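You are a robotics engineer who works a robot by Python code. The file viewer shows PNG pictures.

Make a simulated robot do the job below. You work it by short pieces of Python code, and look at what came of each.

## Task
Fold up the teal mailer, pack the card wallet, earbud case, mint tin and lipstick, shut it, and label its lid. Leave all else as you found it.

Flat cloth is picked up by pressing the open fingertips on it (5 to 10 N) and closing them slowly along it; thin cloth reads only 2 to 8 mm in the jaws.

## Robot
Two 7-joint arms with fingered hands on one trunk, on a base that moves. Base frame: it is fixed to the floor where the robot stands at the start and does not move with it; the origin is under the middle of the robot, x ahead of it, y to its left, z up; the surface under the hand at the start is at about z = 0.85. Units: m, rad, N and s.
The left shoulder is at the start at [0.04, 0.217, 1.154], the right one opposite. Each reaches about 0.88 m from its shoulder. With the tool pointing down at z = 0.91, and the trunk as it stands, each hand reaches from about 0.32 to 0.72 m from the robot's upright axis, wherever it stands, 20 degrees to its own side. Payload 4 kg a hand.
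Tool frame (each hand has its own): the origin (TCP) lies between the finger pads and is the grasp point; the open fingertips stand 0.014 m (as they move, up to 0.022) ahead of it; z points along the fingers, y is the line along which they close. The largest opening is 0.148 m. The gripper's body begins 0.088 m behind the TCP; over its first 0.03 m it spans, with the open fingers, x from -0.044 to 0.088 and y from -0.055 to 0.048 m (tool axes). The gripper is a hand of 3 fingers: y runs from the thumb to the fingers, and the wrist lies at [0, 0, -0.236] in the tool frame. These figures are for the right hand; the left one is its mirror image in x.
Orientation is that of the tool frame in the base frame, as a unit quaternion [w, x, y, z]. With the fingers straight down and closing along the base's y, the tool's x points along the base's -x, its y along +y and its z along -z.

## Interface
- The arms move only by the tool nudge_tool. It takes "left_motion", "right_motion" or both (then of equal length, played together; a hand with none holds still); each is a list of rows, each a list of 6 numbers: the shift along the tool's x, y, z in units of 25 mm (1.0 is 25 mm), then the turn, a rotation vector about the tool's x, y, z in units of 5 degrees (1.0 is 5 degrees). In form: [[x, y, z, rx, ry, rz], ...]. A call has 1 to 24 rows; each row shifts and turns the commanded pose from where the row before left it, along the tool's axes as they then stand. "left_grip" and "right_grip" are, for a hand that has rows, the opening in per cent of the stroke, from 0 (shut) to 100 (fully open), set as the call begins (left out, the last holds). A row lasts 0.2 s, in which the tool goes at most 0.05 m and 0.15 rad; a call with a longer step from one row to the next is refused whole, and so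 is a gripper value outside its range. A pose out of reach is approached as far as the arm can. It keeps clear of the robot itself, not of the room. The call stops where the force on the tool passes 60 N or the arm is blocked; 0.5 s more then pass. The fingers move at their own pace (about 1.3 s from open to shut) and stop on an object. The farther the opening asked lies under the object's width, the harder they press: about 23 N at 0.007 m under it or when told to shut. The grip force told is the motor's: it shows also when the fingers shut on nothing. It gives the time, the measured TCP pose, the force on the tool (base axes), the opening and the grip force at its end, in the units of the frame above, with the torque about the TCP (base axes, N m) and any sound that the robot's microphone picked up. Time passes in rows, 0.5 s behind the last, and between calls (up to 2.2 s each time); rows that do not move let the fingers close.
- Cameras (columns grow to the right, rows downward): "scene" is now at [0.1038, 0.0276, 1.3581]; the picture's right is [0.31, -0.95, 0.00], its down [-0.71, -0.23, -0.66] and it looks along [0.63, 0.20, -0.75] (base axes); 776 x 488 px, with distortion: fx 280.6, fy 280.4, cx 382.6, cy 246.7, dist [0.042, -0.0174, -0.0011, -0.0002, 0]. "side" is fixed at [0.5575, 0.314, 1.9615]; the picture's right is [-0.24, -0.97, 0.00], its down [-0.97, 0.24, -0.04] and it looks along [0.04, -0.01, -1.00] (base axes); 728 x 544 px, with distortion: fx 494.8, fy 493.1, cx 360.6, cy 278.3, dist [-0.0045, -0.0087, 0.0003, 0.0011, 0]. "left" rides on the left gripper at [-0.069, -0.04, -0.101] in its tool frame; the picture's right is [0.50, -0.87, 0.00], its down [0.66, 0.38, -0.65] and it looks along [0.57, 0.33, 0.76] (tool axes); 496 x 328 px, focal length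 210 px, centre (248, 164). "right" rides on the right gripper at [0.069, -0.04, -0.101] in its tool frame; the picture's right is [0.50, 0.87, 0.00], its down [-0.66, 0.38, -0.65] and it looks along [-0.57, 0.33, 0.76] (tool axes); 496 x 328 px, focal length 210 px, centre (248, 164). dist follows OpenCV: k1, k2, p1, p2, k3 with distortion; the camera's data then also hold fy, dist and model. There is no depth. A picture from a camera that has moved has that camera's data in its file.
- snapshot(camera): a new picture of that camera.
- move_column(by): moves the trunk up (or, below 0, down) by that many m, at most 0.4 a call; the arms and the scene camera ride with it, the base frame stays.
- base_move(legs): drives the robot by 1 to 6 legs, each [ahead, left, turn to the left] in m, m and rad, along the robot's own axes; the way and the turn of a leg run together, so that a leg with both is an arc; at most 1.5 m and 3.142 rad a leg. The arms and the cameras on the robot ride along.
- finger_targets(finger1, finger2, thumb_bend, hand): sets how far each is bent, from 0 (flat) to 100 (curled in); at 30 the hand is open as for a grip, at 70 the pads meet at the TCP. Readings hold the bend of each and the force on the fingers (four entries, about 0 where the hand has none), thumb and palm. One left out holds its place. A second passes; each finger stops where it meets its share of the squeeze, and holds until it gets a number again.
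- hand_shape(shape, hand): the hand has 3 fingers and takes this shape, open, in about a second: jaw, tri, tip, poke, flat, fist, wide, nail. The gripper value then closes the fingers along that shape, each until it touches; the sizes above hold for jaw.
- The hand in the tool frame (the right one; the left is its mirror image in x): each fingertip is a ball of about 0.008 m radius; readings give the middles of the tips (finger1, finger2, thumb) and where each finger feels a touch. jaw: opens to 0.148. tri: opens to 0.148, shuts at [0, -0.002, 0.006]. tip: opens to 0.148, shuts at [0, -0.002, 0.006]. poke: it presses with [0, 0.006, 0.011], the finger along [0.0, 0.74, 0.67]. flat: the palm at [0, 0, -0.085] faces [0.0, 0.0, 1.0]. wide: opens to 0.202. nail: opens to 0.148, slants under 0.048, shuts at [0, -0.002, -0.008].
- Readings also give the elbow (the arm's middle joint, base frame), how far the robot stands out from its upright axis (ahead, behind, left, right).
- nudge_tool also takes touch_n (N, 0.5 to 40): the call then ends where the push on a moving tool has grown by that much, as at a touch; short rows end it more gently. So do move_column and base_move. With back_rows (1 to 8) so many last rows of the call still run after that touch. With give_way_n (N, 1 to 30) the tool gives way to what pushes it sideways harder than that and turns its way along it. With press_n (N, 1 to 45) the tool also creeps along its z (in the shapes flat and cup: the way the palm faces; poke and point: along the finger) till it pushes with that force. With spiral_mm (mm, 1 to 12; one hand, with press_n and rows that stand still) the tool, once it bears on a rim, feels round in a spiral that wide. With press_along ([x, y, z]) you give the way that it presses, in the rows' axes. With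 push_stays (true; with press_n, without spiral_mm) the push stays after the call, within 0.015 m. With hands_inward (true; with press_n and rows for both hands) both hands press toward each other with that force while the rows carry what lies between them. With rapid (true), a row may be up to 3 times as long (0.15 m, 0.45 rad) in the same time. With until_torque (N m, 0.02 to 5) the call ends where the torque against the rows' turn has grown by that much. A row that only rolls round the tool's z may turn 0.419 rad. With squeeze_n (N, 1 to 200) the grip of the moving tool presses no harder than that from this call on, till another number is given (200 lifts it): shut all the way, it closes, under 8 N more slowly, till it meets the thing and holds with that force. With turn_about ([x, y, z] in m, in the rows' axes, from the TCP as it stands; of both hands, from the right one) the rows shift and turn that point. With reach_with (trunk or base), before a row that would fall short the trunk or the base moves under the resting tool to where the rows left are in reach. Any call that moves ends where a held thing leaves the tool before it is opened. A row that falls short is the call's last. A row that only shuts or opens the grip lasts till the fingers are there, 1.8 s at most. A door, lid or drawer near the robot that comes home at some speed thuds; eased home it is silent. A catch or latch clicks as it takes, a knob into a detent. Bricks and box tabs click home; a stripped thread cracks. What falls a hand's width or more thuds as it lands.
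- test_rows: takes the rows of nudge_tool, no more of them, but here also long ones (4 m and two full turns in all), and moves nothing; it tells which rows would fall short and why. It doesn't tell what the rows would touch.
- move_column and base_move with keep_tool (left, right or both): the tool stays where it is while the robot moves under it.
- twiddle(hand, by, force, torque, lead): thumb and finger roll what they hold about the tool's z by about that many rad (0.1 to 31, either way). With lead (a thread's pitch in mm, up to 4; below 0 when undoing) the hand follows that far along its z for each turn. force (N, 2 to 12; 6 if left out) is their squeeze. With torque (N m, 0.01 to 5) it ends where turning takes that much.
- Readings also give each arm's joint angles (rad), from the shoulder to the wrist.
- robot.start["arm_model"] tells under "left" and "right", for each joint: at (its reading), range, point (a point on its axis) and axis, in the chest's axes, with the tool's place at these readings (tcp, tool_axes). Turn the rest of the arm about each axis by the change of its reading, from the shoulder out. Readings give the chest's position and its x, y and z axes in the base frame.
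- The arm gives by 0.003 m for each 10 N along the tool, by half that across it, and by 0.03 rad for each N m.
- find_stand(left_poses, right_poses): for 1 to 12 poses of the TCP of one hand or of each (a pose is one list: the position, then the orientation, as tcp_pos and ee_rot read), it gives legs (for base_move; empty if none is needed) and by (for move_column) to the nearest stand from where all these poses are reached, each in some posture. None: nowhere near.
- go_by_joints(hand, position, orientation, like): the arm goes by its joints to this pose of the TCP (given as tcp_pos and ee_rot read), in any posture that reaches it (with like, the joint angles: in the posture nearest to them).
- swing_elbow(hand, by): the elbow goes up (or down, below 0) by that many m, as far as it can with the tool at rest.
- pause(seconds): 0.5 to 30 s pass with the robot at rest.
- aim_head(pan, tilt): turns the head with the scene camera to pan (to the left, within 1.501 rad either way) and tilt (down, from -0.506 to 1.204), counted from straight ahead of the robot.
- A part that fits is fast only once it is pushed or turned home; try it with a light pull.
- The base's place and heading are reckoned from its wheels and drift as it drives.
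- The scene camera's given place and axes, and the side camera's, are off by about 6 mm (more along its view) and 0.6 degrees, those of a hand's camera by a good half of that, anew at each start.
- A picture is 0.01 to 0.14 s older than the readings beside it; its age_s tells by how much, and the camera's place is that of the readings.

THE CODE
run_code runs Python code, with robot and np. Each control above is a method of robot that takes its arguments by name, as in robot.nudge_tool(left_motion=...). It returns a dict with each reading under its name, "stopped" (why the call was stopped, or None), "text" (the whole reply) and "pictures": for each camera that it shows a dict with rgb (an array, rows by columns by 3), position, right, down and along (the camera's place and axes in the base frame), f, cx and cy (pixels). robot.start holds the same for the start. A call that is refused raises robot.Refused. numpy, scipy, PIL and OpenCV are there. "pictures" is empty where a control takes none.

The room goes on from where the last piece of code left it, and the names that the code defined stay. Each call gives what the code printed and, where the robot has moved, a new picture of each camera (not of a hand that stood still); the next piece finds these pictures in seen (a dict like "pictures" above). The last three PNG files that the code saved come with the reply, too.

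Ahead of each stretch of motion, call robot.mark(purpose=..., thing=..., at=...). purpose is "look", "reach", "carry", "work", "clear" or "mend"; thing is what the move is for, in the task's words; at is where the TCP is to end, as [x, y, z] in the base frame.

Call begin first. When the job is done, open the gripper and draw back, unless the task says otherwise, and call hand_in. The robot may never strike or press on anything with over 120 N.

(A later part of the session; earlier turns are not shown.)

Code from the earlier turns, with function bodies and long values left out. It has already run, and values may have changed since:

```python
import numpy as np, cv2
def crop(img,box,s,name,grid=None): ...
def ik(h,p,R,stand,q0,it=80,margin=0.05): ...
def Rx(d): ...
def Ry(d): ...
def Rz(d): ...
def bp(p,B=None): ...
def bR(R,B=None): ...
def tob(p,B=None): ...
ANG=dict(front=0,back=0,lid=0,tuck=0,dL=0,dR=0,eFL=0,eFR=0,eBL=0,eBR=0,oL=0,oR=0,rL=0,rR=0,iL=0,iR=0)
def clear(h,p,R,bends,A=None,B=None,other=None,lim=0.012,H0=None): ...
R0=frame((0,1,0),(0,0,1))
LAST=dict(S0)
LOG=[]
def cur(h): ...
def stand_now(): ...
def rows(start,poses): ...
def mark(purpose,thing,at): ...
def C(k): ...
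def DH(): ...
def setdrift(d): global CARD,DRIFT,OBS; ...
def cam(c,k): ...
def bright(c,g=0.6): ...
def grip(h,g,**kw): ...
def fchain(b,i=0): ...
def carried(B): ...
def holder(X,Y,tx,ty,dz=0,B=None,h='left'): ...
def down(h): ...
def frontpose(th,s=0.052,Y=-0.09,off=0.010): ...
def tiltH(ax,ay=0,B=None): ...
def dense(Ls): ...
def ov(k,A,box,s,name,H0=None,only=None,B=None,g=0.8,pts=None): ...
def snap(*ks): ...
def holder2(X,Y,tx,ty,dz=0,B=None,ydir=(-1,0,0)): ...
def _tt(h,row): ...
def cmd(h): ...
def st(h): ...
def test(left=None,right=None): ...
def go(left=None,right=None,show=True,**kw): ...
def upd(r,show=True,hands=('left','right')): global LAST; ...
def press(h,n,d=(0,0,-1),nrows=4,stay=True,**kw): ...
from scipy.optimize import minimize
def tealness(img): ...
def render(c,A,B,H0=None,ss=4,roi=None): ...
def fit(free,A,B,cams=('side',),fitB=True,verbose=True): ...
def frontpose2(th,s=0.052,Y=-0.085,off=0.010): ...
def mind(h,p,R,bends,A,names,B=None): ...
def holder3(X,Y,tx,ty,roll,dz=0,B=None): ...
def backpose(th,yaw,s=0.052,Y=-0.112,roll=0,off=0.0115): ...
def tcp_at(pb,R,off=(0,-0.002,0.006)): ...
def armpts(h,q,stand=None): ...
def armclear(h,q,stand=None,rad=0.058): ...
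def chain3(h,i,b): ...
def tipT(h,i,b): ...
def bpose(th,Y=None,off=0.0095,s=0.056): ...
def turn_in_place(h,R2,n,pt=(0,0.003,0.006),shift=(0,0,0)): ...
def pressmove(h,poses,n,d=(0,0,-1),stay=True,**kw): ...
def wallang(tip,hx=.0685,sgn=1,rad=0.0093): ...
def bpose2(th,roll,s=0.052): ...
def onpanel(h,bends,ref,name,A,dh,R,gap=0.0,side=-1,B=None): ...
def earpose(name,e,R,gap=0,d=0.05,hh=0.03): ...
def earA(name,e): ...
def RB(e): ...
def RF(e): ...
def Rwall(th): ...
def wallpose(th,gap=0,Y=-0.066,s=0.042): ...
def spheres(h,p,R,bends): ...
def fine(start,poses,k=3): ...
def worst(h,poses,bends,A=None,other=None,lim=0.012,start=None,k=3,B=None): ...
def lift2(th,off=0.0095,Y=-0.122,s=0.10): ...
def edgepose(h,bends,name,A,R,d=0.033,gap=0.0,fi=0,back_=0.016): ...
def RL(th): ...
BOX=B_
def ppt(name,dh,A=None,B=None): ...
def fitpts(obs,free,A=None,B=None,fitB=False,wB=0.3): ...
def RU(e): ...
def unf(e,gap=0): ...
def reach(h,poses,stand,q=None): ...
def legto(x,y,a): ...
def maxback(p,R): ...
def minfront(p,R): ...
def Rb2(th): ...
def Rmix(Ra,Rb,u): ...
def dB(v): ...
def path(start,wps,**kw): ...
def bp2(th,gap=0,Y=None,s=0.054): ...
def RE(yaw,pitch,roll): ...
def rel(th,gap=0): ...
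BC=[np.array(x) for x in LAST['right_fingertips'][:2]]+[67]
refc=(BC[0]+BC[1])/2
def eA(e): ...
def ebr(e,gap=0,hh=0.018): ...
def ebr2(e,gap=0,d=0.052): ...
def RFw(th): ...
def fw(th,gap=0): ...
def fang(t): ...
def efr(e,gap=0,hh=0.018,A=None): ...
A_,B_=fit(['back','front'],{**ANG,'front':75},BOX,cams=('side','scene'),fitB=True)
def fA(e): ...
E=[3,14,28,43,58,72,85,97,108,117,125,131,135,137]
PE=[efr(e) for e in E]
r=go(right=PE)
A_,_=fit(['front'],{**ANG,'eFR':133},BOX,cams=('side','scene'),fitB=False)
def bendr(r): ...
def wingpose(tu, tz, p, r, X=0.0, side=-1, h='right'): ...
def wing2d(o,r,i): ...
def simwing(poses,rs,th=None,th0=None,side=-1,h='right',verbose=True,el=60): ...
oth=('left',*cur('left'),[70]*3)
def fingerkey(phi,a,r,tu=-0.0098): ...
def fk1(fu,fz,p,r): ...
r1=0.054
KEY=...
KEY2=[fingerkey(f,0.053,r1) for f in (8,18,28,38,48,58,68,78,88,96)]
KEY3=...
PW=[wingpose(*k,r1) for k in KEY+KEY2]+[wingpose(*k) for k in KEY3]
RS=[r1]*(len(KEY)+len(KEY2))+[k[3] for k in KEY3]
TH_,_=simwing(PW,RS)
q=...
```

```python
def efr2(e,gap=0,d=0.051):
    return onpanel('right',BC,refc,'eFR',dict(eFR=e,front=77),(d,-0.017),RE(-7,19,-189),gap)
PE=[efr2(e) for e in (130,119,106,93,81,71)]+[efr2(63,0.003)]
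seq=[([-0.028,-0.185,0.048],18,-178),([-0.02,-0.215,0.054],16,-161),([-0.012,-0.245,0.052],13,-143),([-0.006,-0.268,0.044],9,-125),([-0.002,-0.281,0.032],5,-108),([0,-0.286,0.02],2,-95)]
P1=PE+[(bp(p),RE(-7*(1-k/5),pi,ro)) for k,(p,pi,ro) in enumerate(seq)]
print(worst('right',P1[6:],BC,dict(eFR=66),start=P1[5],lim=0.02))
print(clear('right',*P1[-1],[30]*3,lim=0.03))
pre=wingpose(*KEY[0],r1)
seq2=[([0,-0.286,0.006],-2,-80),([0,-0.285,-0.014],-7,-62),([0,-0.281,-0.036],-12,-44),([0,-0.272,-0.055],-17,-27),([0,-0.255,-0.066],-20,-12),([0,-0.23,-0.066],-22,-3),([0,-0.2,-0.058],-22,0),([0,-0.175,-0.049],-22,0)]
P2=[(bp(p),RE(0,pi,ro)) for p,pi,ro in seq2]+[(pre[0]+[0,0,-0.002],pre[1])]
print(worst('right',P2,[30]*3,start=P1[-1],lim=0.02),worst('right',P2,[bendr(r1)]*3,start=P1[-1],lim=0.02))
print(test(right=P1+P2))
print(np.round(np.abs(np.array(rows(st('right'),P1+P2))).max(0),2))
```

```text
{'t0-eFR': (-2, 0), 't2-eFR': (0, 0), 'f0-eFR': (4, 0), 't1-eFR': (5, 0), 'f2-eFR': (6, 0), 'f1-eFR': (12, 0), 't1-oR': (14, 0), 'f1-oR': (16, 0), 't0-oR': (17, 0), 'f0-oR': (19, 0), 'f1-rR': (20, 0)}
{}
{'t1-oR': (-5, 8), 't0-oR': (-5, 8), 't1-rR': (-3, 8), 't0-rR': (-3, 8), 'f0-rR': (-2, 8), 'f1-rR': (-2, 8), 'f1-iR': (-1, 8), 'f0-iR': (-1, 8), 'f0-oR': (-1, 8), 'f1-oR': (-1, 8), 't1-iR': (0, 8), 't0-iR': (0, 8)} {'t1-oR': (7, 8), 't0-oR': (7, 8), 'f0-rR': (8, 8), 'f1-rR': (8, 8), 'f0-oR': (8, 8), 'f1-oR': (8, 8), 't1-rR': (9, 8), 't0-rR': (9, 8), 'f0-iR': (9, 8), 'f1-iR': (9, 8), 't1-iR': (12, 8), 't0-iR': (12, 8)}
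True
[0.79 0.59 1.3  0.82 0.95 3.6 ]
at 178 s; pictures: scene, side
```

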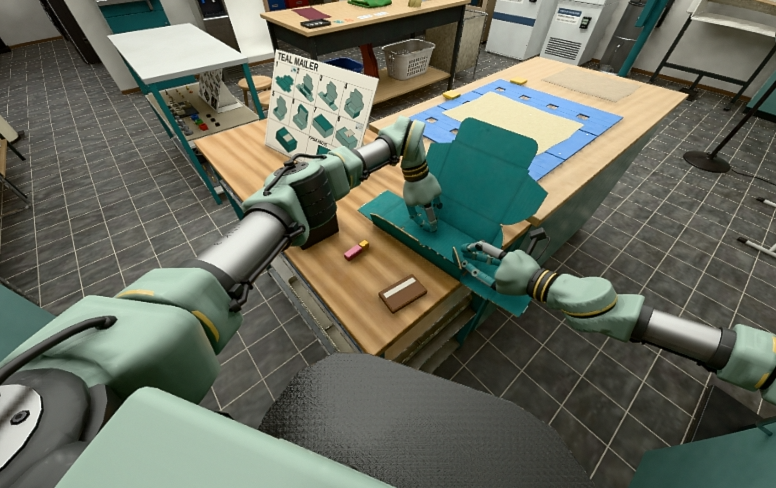

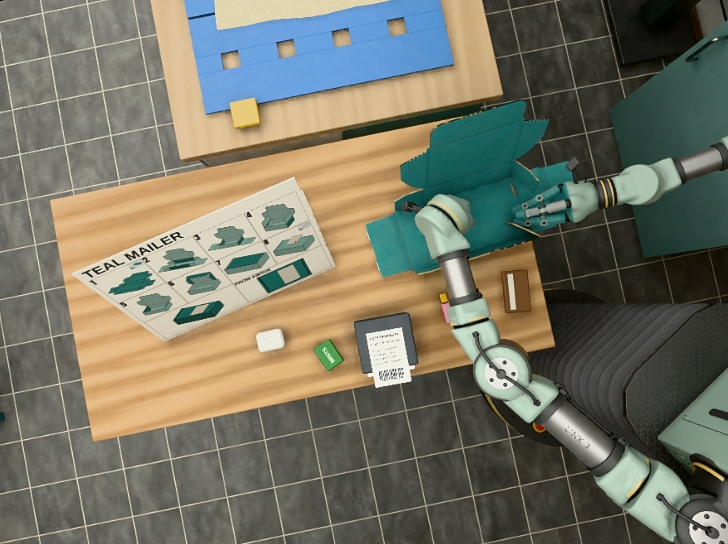

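```python
mark('reach','teal mailer: right side wall',pre[0])
r=go(right=P1,rapid=True)
if r['stopped'] is None:
    r=upd(robot.hand_shape(shape='jaw',hand='right'),hands=['right'])
    r=go(right=P2,rapid=True,right_grip=62)
    print(r['right_fingertips'])
snap('scene','side','left','right')
A_,B_=fit(['back','front'],ANG,BOX,cams=('side','scene'),fitB=True)
ov('side',A_,(450,130,620,280),6,'d.png',B=B_)
ov('right',A_,(0,0,496,328),2.2,'r.png',B=B_)
```

```text
t 181.3 stopped: None
  ( left [0.6909, 0.0485, 0.867] F [-2.7, -1.0, 22.1] )
  right p [0.6938, -0.2826, 0.8719] F [1.0, 0.1, 0.6] T [-0.01, 0.0, 0.02] gap 0.0103 bend [63.0, 61.0, 67.0] ff [0.0, 0.0, 0.1, 0.0, 0.0, 0.0] q [ 0.79  1.09 -1.48  1.54  0.06  0.91 -1.21]
   right miss mm [-0.1 -1.   0.9] deg [-0.   0.   0.1] elbow [0.5756, -0.6996, 1.0501]
t 182.2 stopped: None
  ( left [0.6909, 0.0485, 0.867] F [-2.7, -0.7, 21.8] )
  right p [0.6938, -0.2827, 0.8716] F [0.5, 0.7, 0.0] T [0.0, 0.02, 0.01] gap 0.1388 bend [32.0, 32.0, 33.0] ff [0.0, 0.0, 0.1, 0.0, 0.0, 0.0] q [ 0.79  1.09 -1.48  1.54  0.06  0.91 -1.21]
t 185.2 stopped: None
  ( left [0.6909, 0.0485, 0.867] F [-2.7, -1.3, 22.7] )
  right p [0.6871, -0.1552, 0.8075] F [-0.2, -0.5, 0.6] T [-0.02, 0.02, -0.04] gap 0.0918 bend [45.0, 45.0, 46.0] ff [0.1, 0.0, 0.0, 0.1, 0.0, 0.0] q [ 0.78  0.47 -1.75  0.76  0.24  1.67 -0.08]
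   right miss mm [ 1.4  0.9 -0.8] deg [ 0.1 -0.2  0. ] elbow [0.5753, -0.4967, 0.9349]
[[0.0461, 0.0277, 0.0056], [-0.046, 0.0265, 0.0062], [-0.0003, -0.0536, 0.0058]]
box [0.6748 0.0037 3.6221] {'front': 77.7, 'back': 70.8, 'lid': -2.0, 'tuck': 0.0, 'dL': 0.0, 'dR': 0.0, 'eFL': 0.0, 'eFR': 63.0, 'eBL': 0.0, 'eBR': 60.0, 'oL': 0.0, 'oR': 0.0, 'rL': 0.0, 'rR': 0.0, 'iL': 0.0, 'iR': 0.0}
at 185 s; pictures: scene, right, side, d.png, r.png
```

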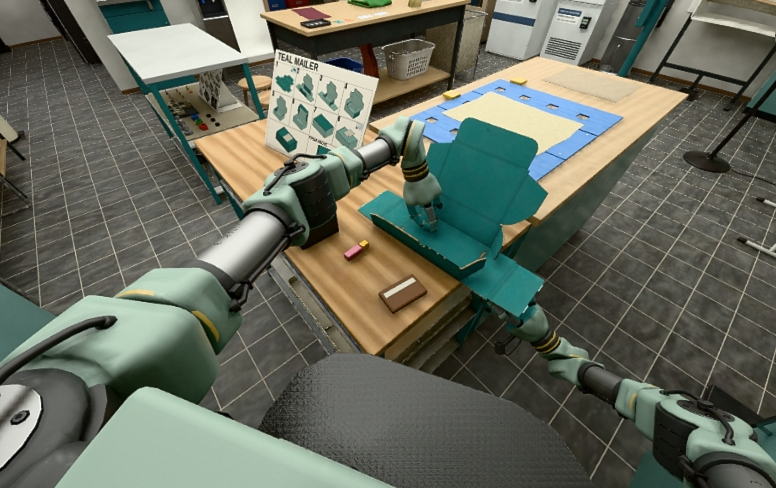

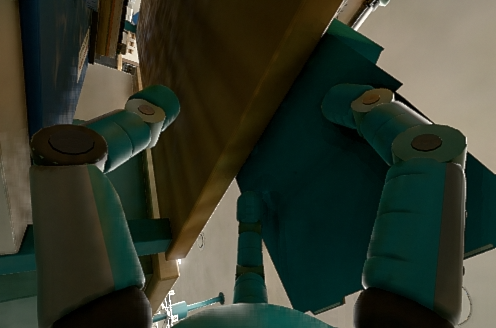

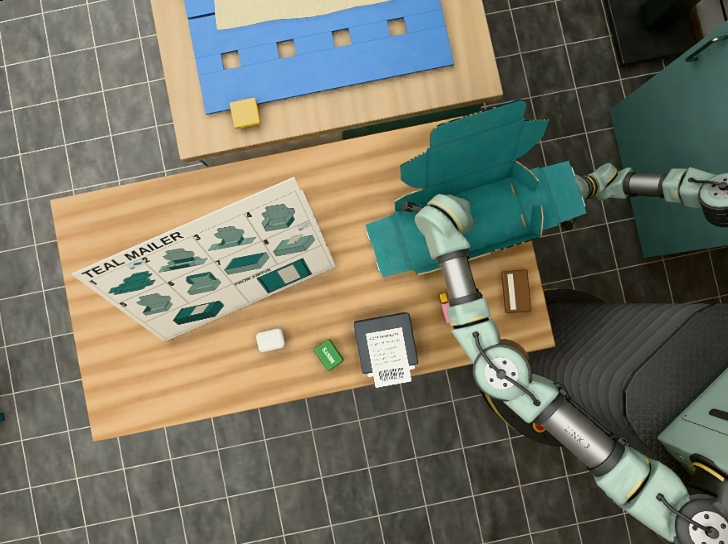

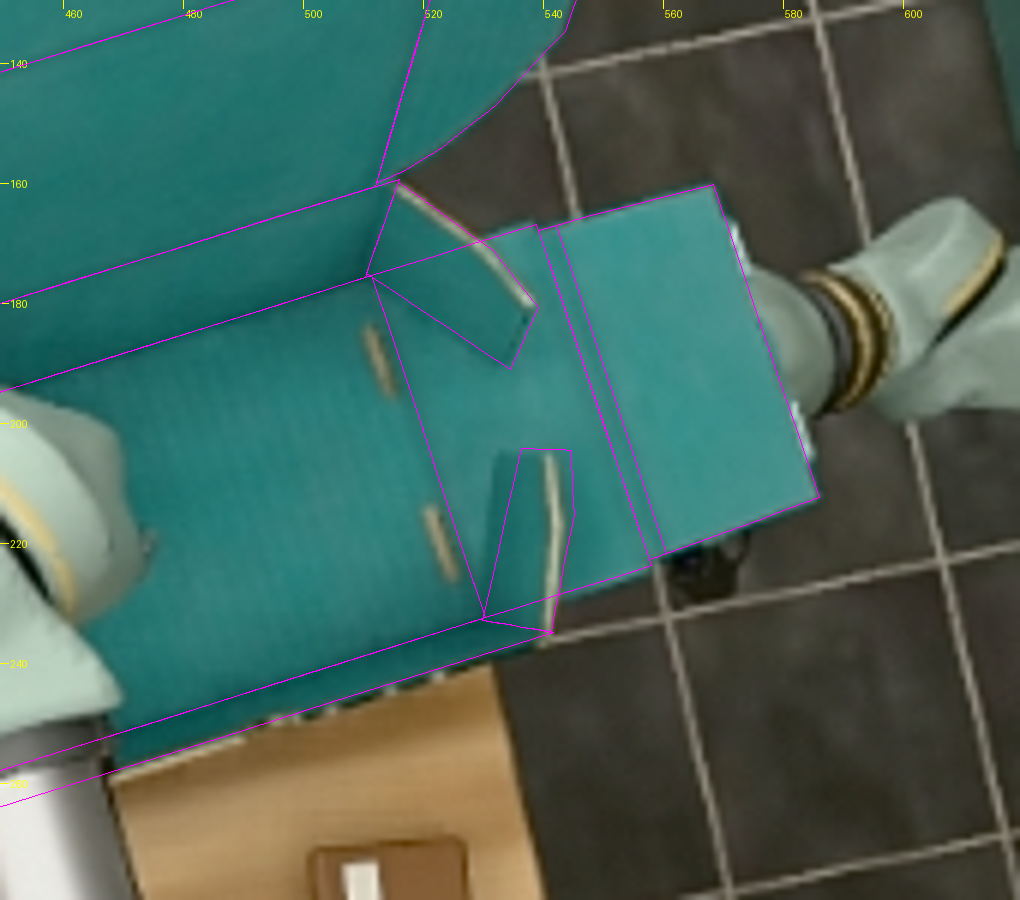

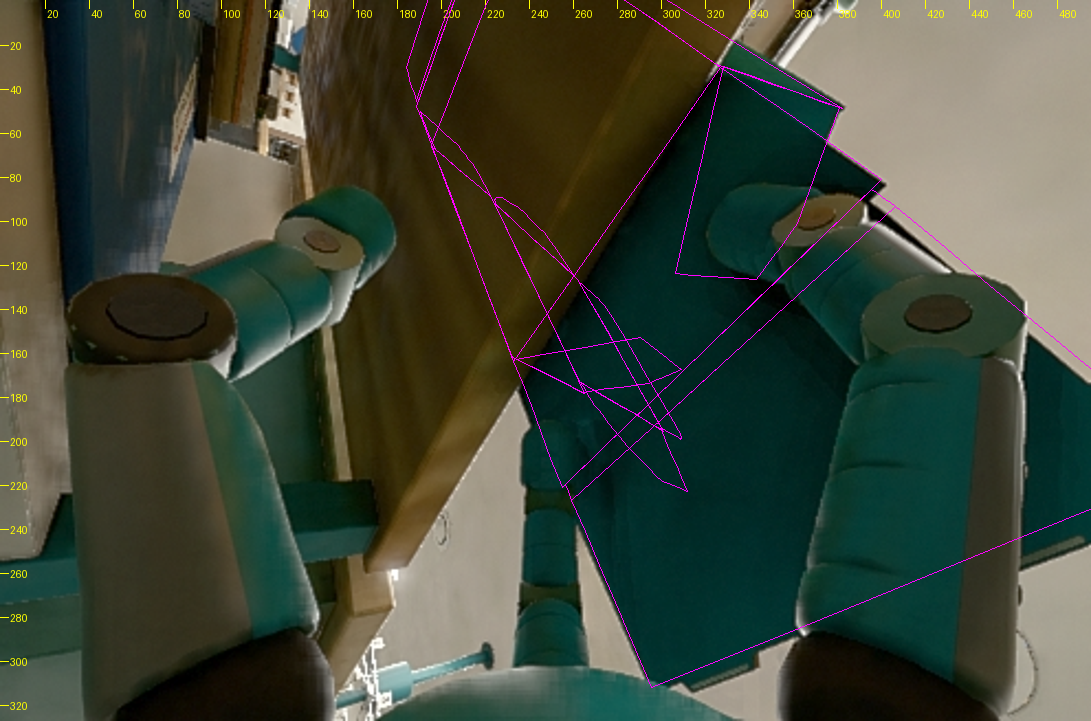

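```python
ANG.update(front=77.5,eFR=70.)
W=[wingpose(*k,r1) for k in KEY+KEY2[:2]]
P=path(st('right'),W,n=16)
print(test(right=P),np.round(np.abs(np.array(rows(st('right'),P))).max(0),2))
mark('work','teal mailer: right side wall',P[-1][0])
r=go(right=P); print(r['right_fingertips'])
snap('scene','side','left','right')
Aw={**ANG,'oR':89,'rR':10,'iR':9,'eFR':90,'eBR':90}
A_,B_=fit(['back','front'],Aw,BOX,cams=('side','scene'),fitB=False)
ov('scene',A_,(400,170,600,340),5.5,'s.png')
ov('right',A_,(0,0,496,328),2.2,'r.png')
ov('left',A_,(180,130,496,328),3.5,'l.png')
```

```text
True [0.02 0.59 0.37 0.59 0.   0.  ]
t 189.6 stopped: None
  ( left [0.691, 0.0485, 0.867] F [-1.8, -0.7, 21.0] )
  right p [0.6823, -0.1074, 0.9517] F [0.1, -0.4, 0.6] T [0.06, 0.01, -0.06] gap 0.0928 bend [45.0, 45.0, 46.0] ff [0.0, 1.5, 0.0, 0.1, 0.0, 0.0] q [ 1.41  0.83 -1.92  1.78  0.81  0.26  0.38]
   right miss mm [-0.2 -1.  -0.9] deg [ 0.2  0.1 -0.3] elbow [0.653, -0.5852, 1.1298]
[[0.0468, 0.0269, 0.0054], [-0.0464, 0.0275, 0.0062], [-0.0003, -0.0536, 0.0058]]
box [0.6754 0.0038 3.7157] {'front': 73.3, 'back': 64.8, 'lid': -2.0, 'tuck': 0.0, 'dL': 0.0, 'dR': 0.0, 'eFL': 0.0, 'eFR': 90.0, 'eBL': 0.0, 'eBR': 90.0, 'oL': 0.0, 'oR': 89.0, 'rL': 0.0, 'rR': 10.0, 'iL': 0.0, 'iR': 9.0}
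at 190 s; pictures: scene, right, side, s.png, r.png, l.png
```

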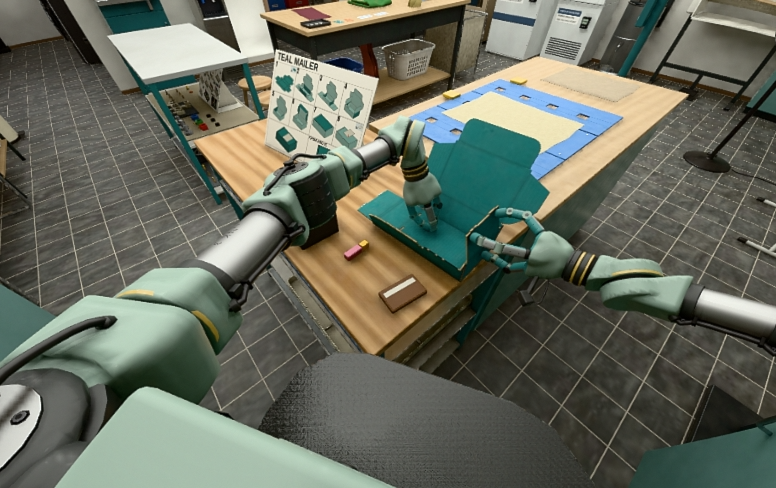

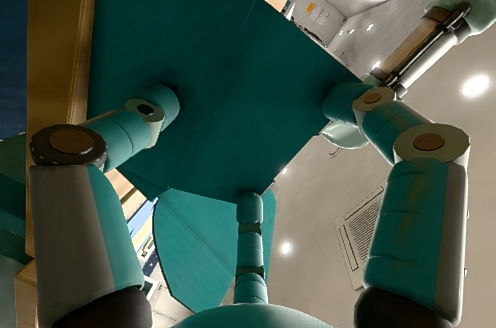

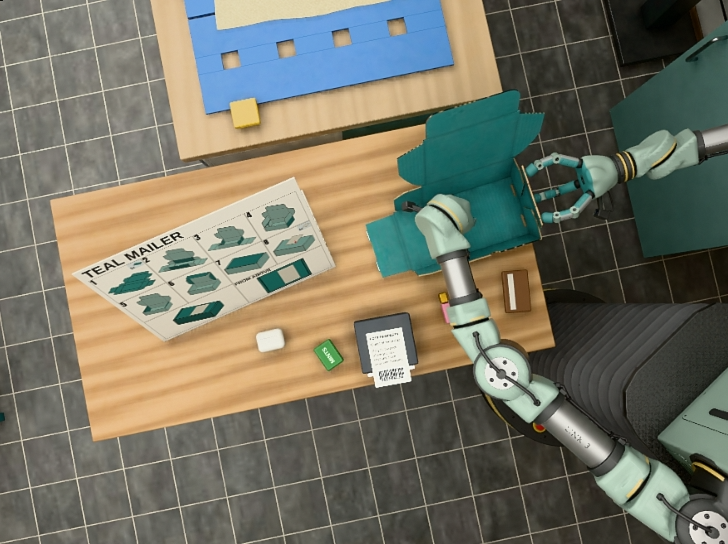

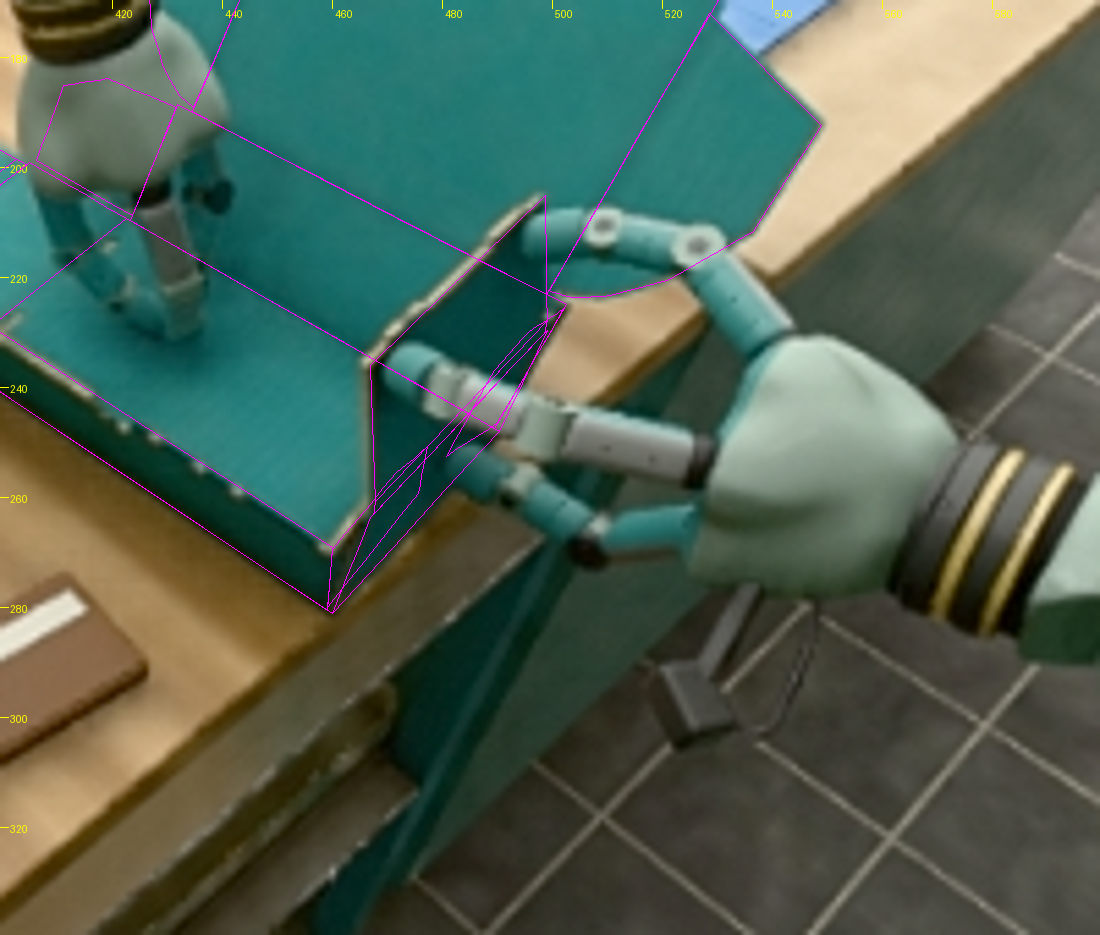

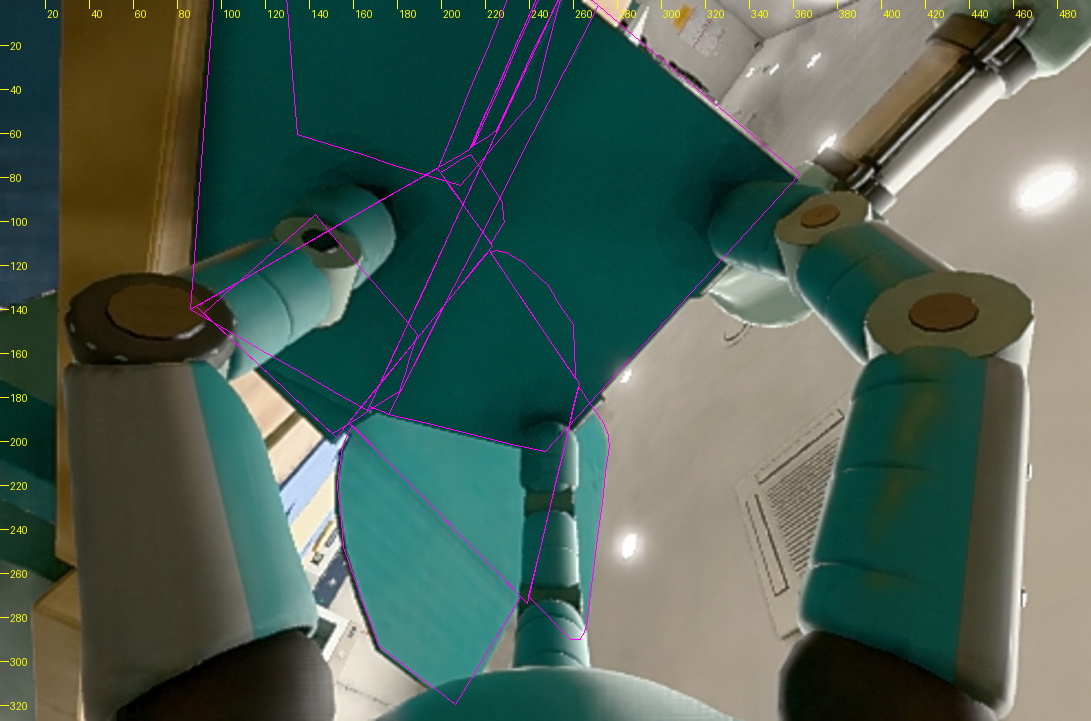

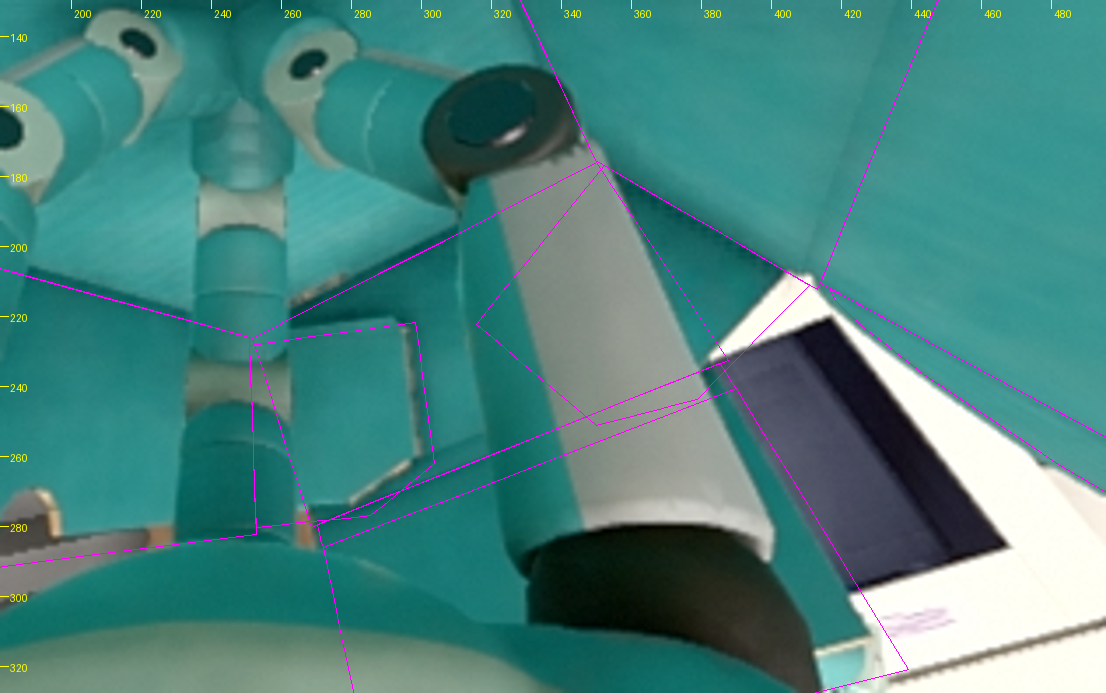

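```python
ANG.update(A_)
c=C('right'); im=bright(c,0.5)
ov('right',A_,(60,0,400,260),3.2,'r.png',g=0.45,only=['oR','rR','iR'])
crop(seen['scene']['rgb'],(440,190,530,300),10,'s.png',grid=10)
crop(seen['side']['rgb'],(495,140,575,250),10,'d.png',grid=10)
for r_ in LOG:
    if 'right_finger forces' in r_ and max(r_['right_finger forces'])>0.4: print(r_.get('t'),r_['right_finger forces'],r_['right_contact_force'],r_['right_tcp_pos'])
```

```text
12.5 [21.4, 21.9, 0.0, 0.0, 22.8, 0.0] [-0.2, 0.3, -0.4] [0.6732, -0.1398, 0.8535]
17.4 [0.0, 0.0, 0.0, 0.0, 21.9, 0.0] [-1.4, 0.0, 0.9] [0.5791, -0.1774, 0.8535]
20.1 [0.1, 0.0, 0.1, 0.0, 22.3, 0.0] [0.0, -0.4, 0.4] [0.5791, -0.1773, 0.8534]
22.0 [0.1, 0.1, 0.0, 0.0, 22.2, 0.0] [0.9, -0.6, -0.5] [0.5789, -0.1774, 0.8537]
23.2 [0.0, 0.0, 0.0, 0.1, 22.2, 0.1] [-0.3, 0.5, 0.5] [0.579, -0.1773, 0.8535]
24.2 [0.0, 0.0, 0.0, 0.1, 22.4, 0.0] [1.7, 0.5, 0.2] [0.5788, -0.1774, 0.8537]
28.8 [0.0, 0.0, 0.0, 0.0, 4.6, 0.1] [-3.8, -1.1, -3.8] [0.5741, -0.1295, 0.9289]
30.6 [0.0, 0.0, 0.0, 0.0, 6.3, 0.0] [-1.8, -2.6, -5.7] [0.5738, -0.1294, 0.9291]
33.3 [0.0, 0.0, 0.0, 0.0, 0.5, 0.0] [-0.8, -1.1, -1.5] [0.5778, -0.1281, 0.93]
35.6 [0.1, 0.0, 0.1, 0.0, 4.4, 0.1] [-1.0, 1.0, -5.9] [0.575, -0.129, 0.9285]
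36.6 [0.0, 0.0, 0.1, 0.0, 3.3, 0.1] [-1.4, -0.7, -3.5] [0.5749, -0.1278, 0.9283]
39.0 [0.1, 0.1, 0.0, 0.0, 3.8, 0.0] [-2.9, 0.9, 2.1] [0.6361, -0.1308, 0.9516]
41.5 [0.1, 0.1, 0.0, 0.1, 1.1, 0.0] [-1.0, -0.3, -0.8] [0.5976, -0.1419, 0.9399]
48.6 [0.0, 0.1, 0.0, 0.1, 9.4, 0.0] [-7.8, -2.0, 4.5] [0.6618, -0.0906, 0.929]
50.2 [0.0, 0.0, 0.0, 0.0, 11.5, 0.0] [-7.2, 1.1, 9.4] [0.6642, -0.0893, 0.9326]
58.3 [0.1, 0.1, 0.0, 0.1, 16.3, 0.0] [-0.6, -0.9, 0.0] [0.7496, -0.2531, 0.8553]
60.3 [0.0, 0.1, 0.0, 0.0, 21.7, 0.1] [0.3, -0.5, 0.0] [0.6757, -0.2658, 0.8551]
61.6 [0.1, 0.0, 0.1, 0.0, 21.6, 0.1] [0.1, 0.3, -0.6] [0.6731, -0.2654, 0.8549]
62.8 [0.0, 0.0, 0.0, 0.0, 21.7, 0.1] [2.8, 0.1, 0.4] [0.6738, -0.2652, 0.8558]
63.7 [5.7, 9.5, 0.0, 0.0, 21.1, 0.0] [1.8, -7.0, -6.0] [0.672, -0.2687, 0.8526]
72.0 [1.8, 2.4, 0.1, 0.0, 0.0, 0.1] [1.3, -1.7, -4.8] [0.7892, -0.1483, 0.8877]
74.8 [2.4, 0.1, 0.0, 0.0, 0.0, 0.1] [2.2, -0.2, -0.4] [0.7192, -0.1283, 0.9285]
76.7 [3.5, 0.1, 0.1, 0.0, 0.1, 0.0] [3.5, -0.2, 2.0] [0.6938, -0.1252, 0.9223]
78.1 [6.3, 7.5, 0.0, 0.0, 0.1, 0.1] [8.1, 0.6, 12.0] [0.6797, -0.1272, 0.915]
79.6 [5.1, 0.1, 0.0, 0.0, 0.1, 0.1] [2.9, 0.8, 3.7] [0.6882, -0.1282, 0.9152]
92.8 [0.1, 1.6, 0.1, 0.0, 0.0, 0.0] [-0.6, 0.1, 2.2] [0.7118, -0.1255, 0.8998]
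97.3 [0.6, 0.0, 0.0, 0.0, 0.1, 0.0] [3.5, -3.2, -0.1] [0.7608, -0.1303, 0.9002]
104.2 [1.8, 0.1, 0.1, 0.0, 0.1, 0.0] [1.5, 0.5, 1.5] [0.7728, -0.1374, 0.9383]
123.1 [0.0, 0.1, 0.1, 0.0, 0.5, 0.0] [-0.8, -0.1, -0.2] [0.8037, -0.1383, 0.8308]
127.5 [0.0, 3.1, 0.1, 0.0, 0.0, 0.0] [2.5, -1.4, 1.0] [0.7319, -0.1273, 0.8987]
129.3 [0.0, 5.8, 0.0, 0.1, 0.0, 0.0] [4.1, 1.3, 4.4] [0.7246, -0.1295, 0.9007]
130.3 [0.0, 6.1, 0.0, 0.0, 0.0, 0.1] [4.4, 1.2, 3.7] [0.7251, -0.1294, 0.9011]
133.3 [0.0, 6.0, 0.0, 0.0, 0.1, 0.0] [5.5, 2.3, 3.6] [0.7251, -0.1294, 0.9011]
140.8 [0.9, 0.0, 0.0, 0.0, 0.0, 0.0] [0.1, -1.3, -0.5] [0.7064, -0.1483, 0.8927]
142.2 [0.8, 0.0, 0.0, 0.0, 0.0, 0.0] [-0.3, -0.3, 0.6] [0.7078, -0.1315, 0.8943]
161.8 [2.7, 0.0, 0.0, 0.0, 0.0, 0.0] [-2.5, 0.8, 1.3] [0.6285, -0.0927, 0.9125]
164.8 [2.5, 0.0, 0.0, 0.0, 0.0, 0.0] [-3.1, 0.8, 0.5] [0.6287, -0.0927, 0.9125]
166.7 [4.0, 0.1, 0.1, 0.0, 0.0, 0.1] [-4.2, -1.4, 2.4] [0.6412, -0.0924, 0.9035]
170.7 [3.8, 0.0, 0.1, 0.1, 0.0, 0.1] [-4.1, -0.2, 1.3] [0.641, -0.0923, 0.9038]
178.1 [0.1, 0.6, 0.1, 0.1, 0.0, 0.0] [0.6, -0.6, 0.6] [0.66, -0.0861, 0.8939]
189.6 [0.0, 1.5, 0.0, 0.1, 0.0, 0.0] [0.1, -0.4, 0.6] [0.6823, -0.1074, 0.9517]
at 190 s; pictures: r.png, s.png, d.png
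```

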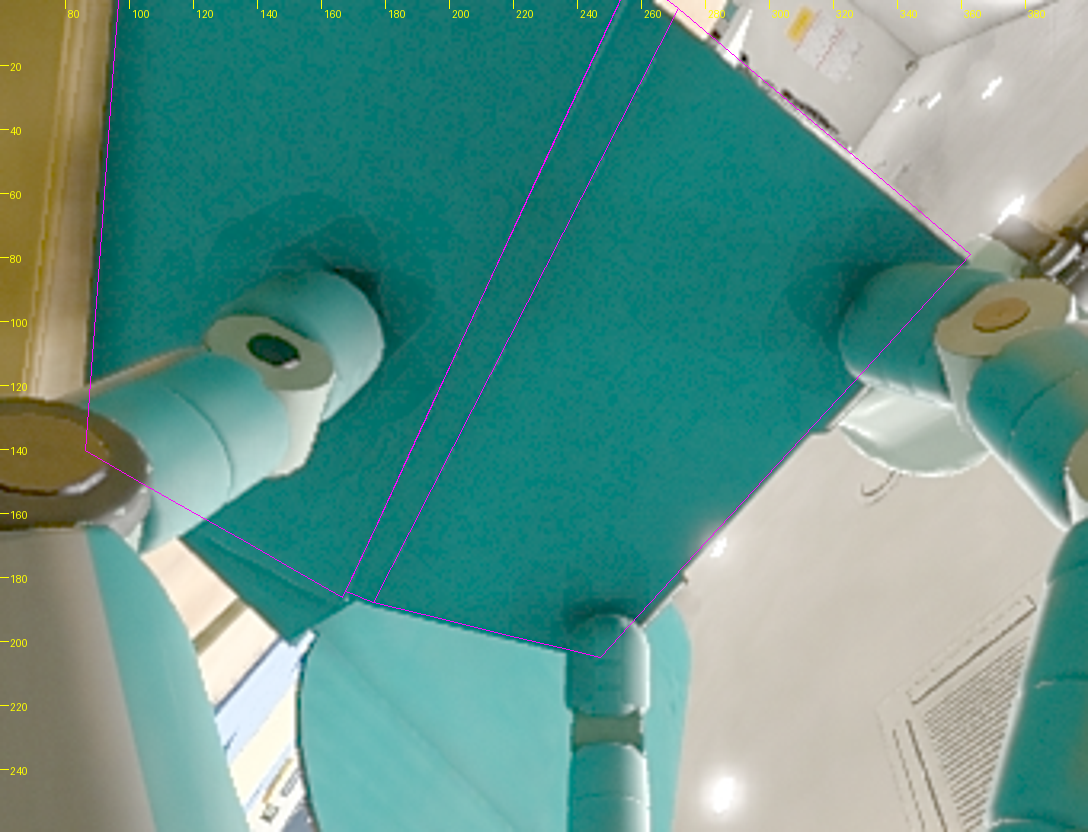

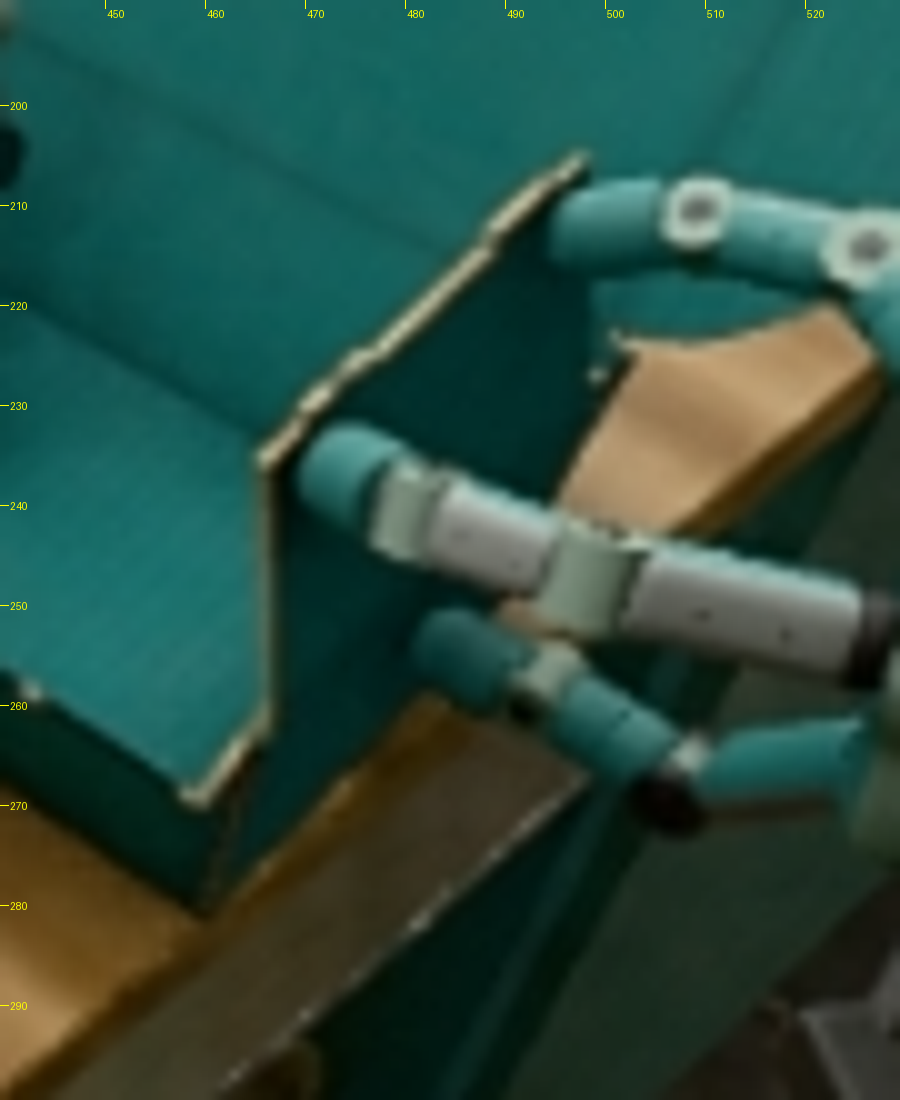

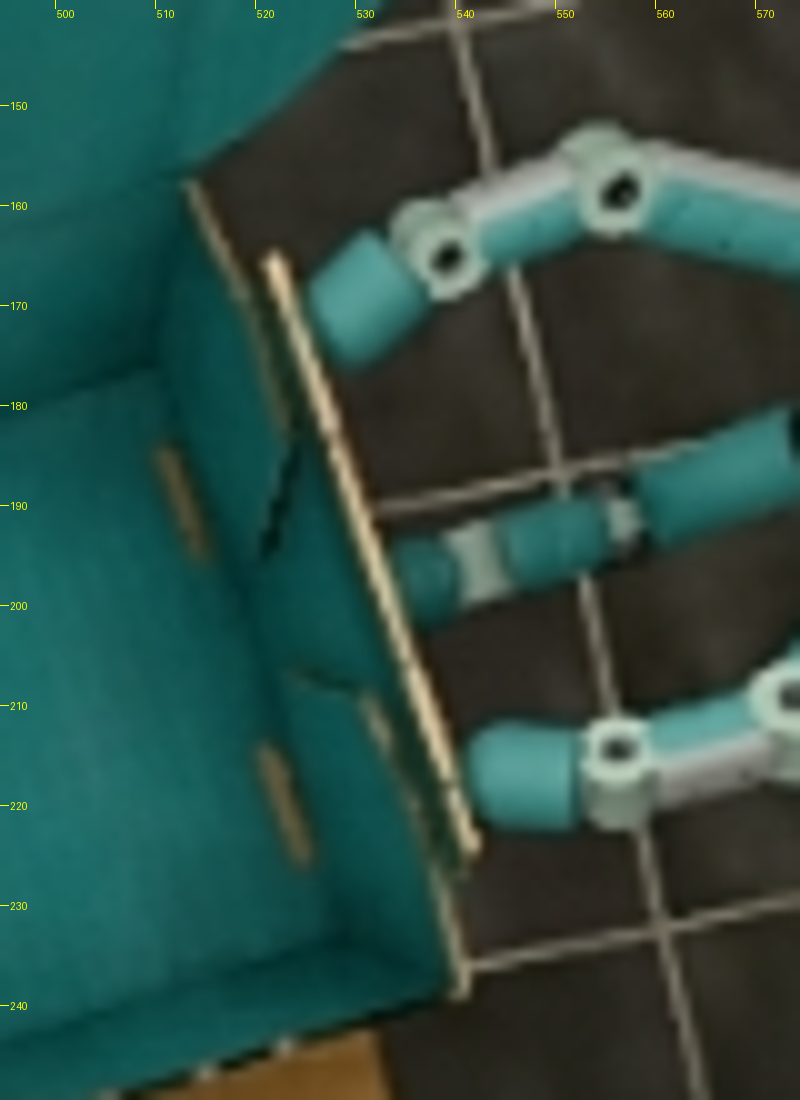

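```python
K=[fingerkey(f,a,r1) for f,a in ((23,0.0522),(30,0.0513),(37,0.0505),(44,0.0497),(50,0.049))]
P=[wingpose(*k,r1) for k in K]; print(np.round(K,3))
mark('work','teal mailer: right inner wall',P[-1][0])
r=go(right=P); print(r['right_fingertips'])
snap('scene','side','left','right')
Aw={**ANG,'oR':90,'rR':28,'iR':22,'eFR':92,'eBR':92}
A_,B_=fit(['back','front'],Aw,BOX,cams=('side','scene'),fitB=False)
ov('scene',A_,(420,180,560,310),8,'s.png')
ov('right',A_,(60,0,400,260),3.2,'r.png',g=0.45,only=['oR','rR','iR'])
ov('left',A_,(180,130,496,328),3.5,'l.png')
```

```text
[[-0.01   0.048 16.62 ]
 [-0.01   0.047 21.27 ]
 [-0.01   0.046 25.757]
 [-0.01   0.045 30.003]
 [-0.01   0.044 33.401]]
t 191.2 stopped: None
  ( left [0.691, 0.0485, 0.867] F [-1.4, -0.7, 21.8] )
  right p [0.6823, -0.0901, 0.9445] F [0.2, -1.6, 3.0] T [0.11, -0.11, -0.05] gap 0.0927 bend [45.0, 45.0, 46.0] ff [0.4, 2.2, 0.1, 0.0, 0.0, 0.0] q [ 1.81  0.61 -2.32  1.79  0.91  0.08  0.68]
   right miss mm [ 1.  -1.8  1.5] deg [ 0.  -0.1 -0.1] elbow [0.6649, -0.5108, 1.2373]
[[0.0468, 0.0269, 0.0054], [-0.0457, 0.0278, 0.0055], [-0.0003, -0.0536, 0.0058]]
box [0.6754 0.0038 3.7157] {'front': 73.0, 'back': 65.0, 'lid': -2.0, 'tuck': 0.0, 'dL': 0.0, 'dR': 0.0, 'eFL': 0.0, 'eFR': 92.0, 'eBL': 0.0, 'eBR': 92.0, 'oL': 0.0, 'oR': 90.0, 'rL': 0.0, 'rR': 28.0, 'iL': 0.0, 'iR': 22.0}
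at 191 s; pictures: scene, right, side, s.png, r.png, l.png
```

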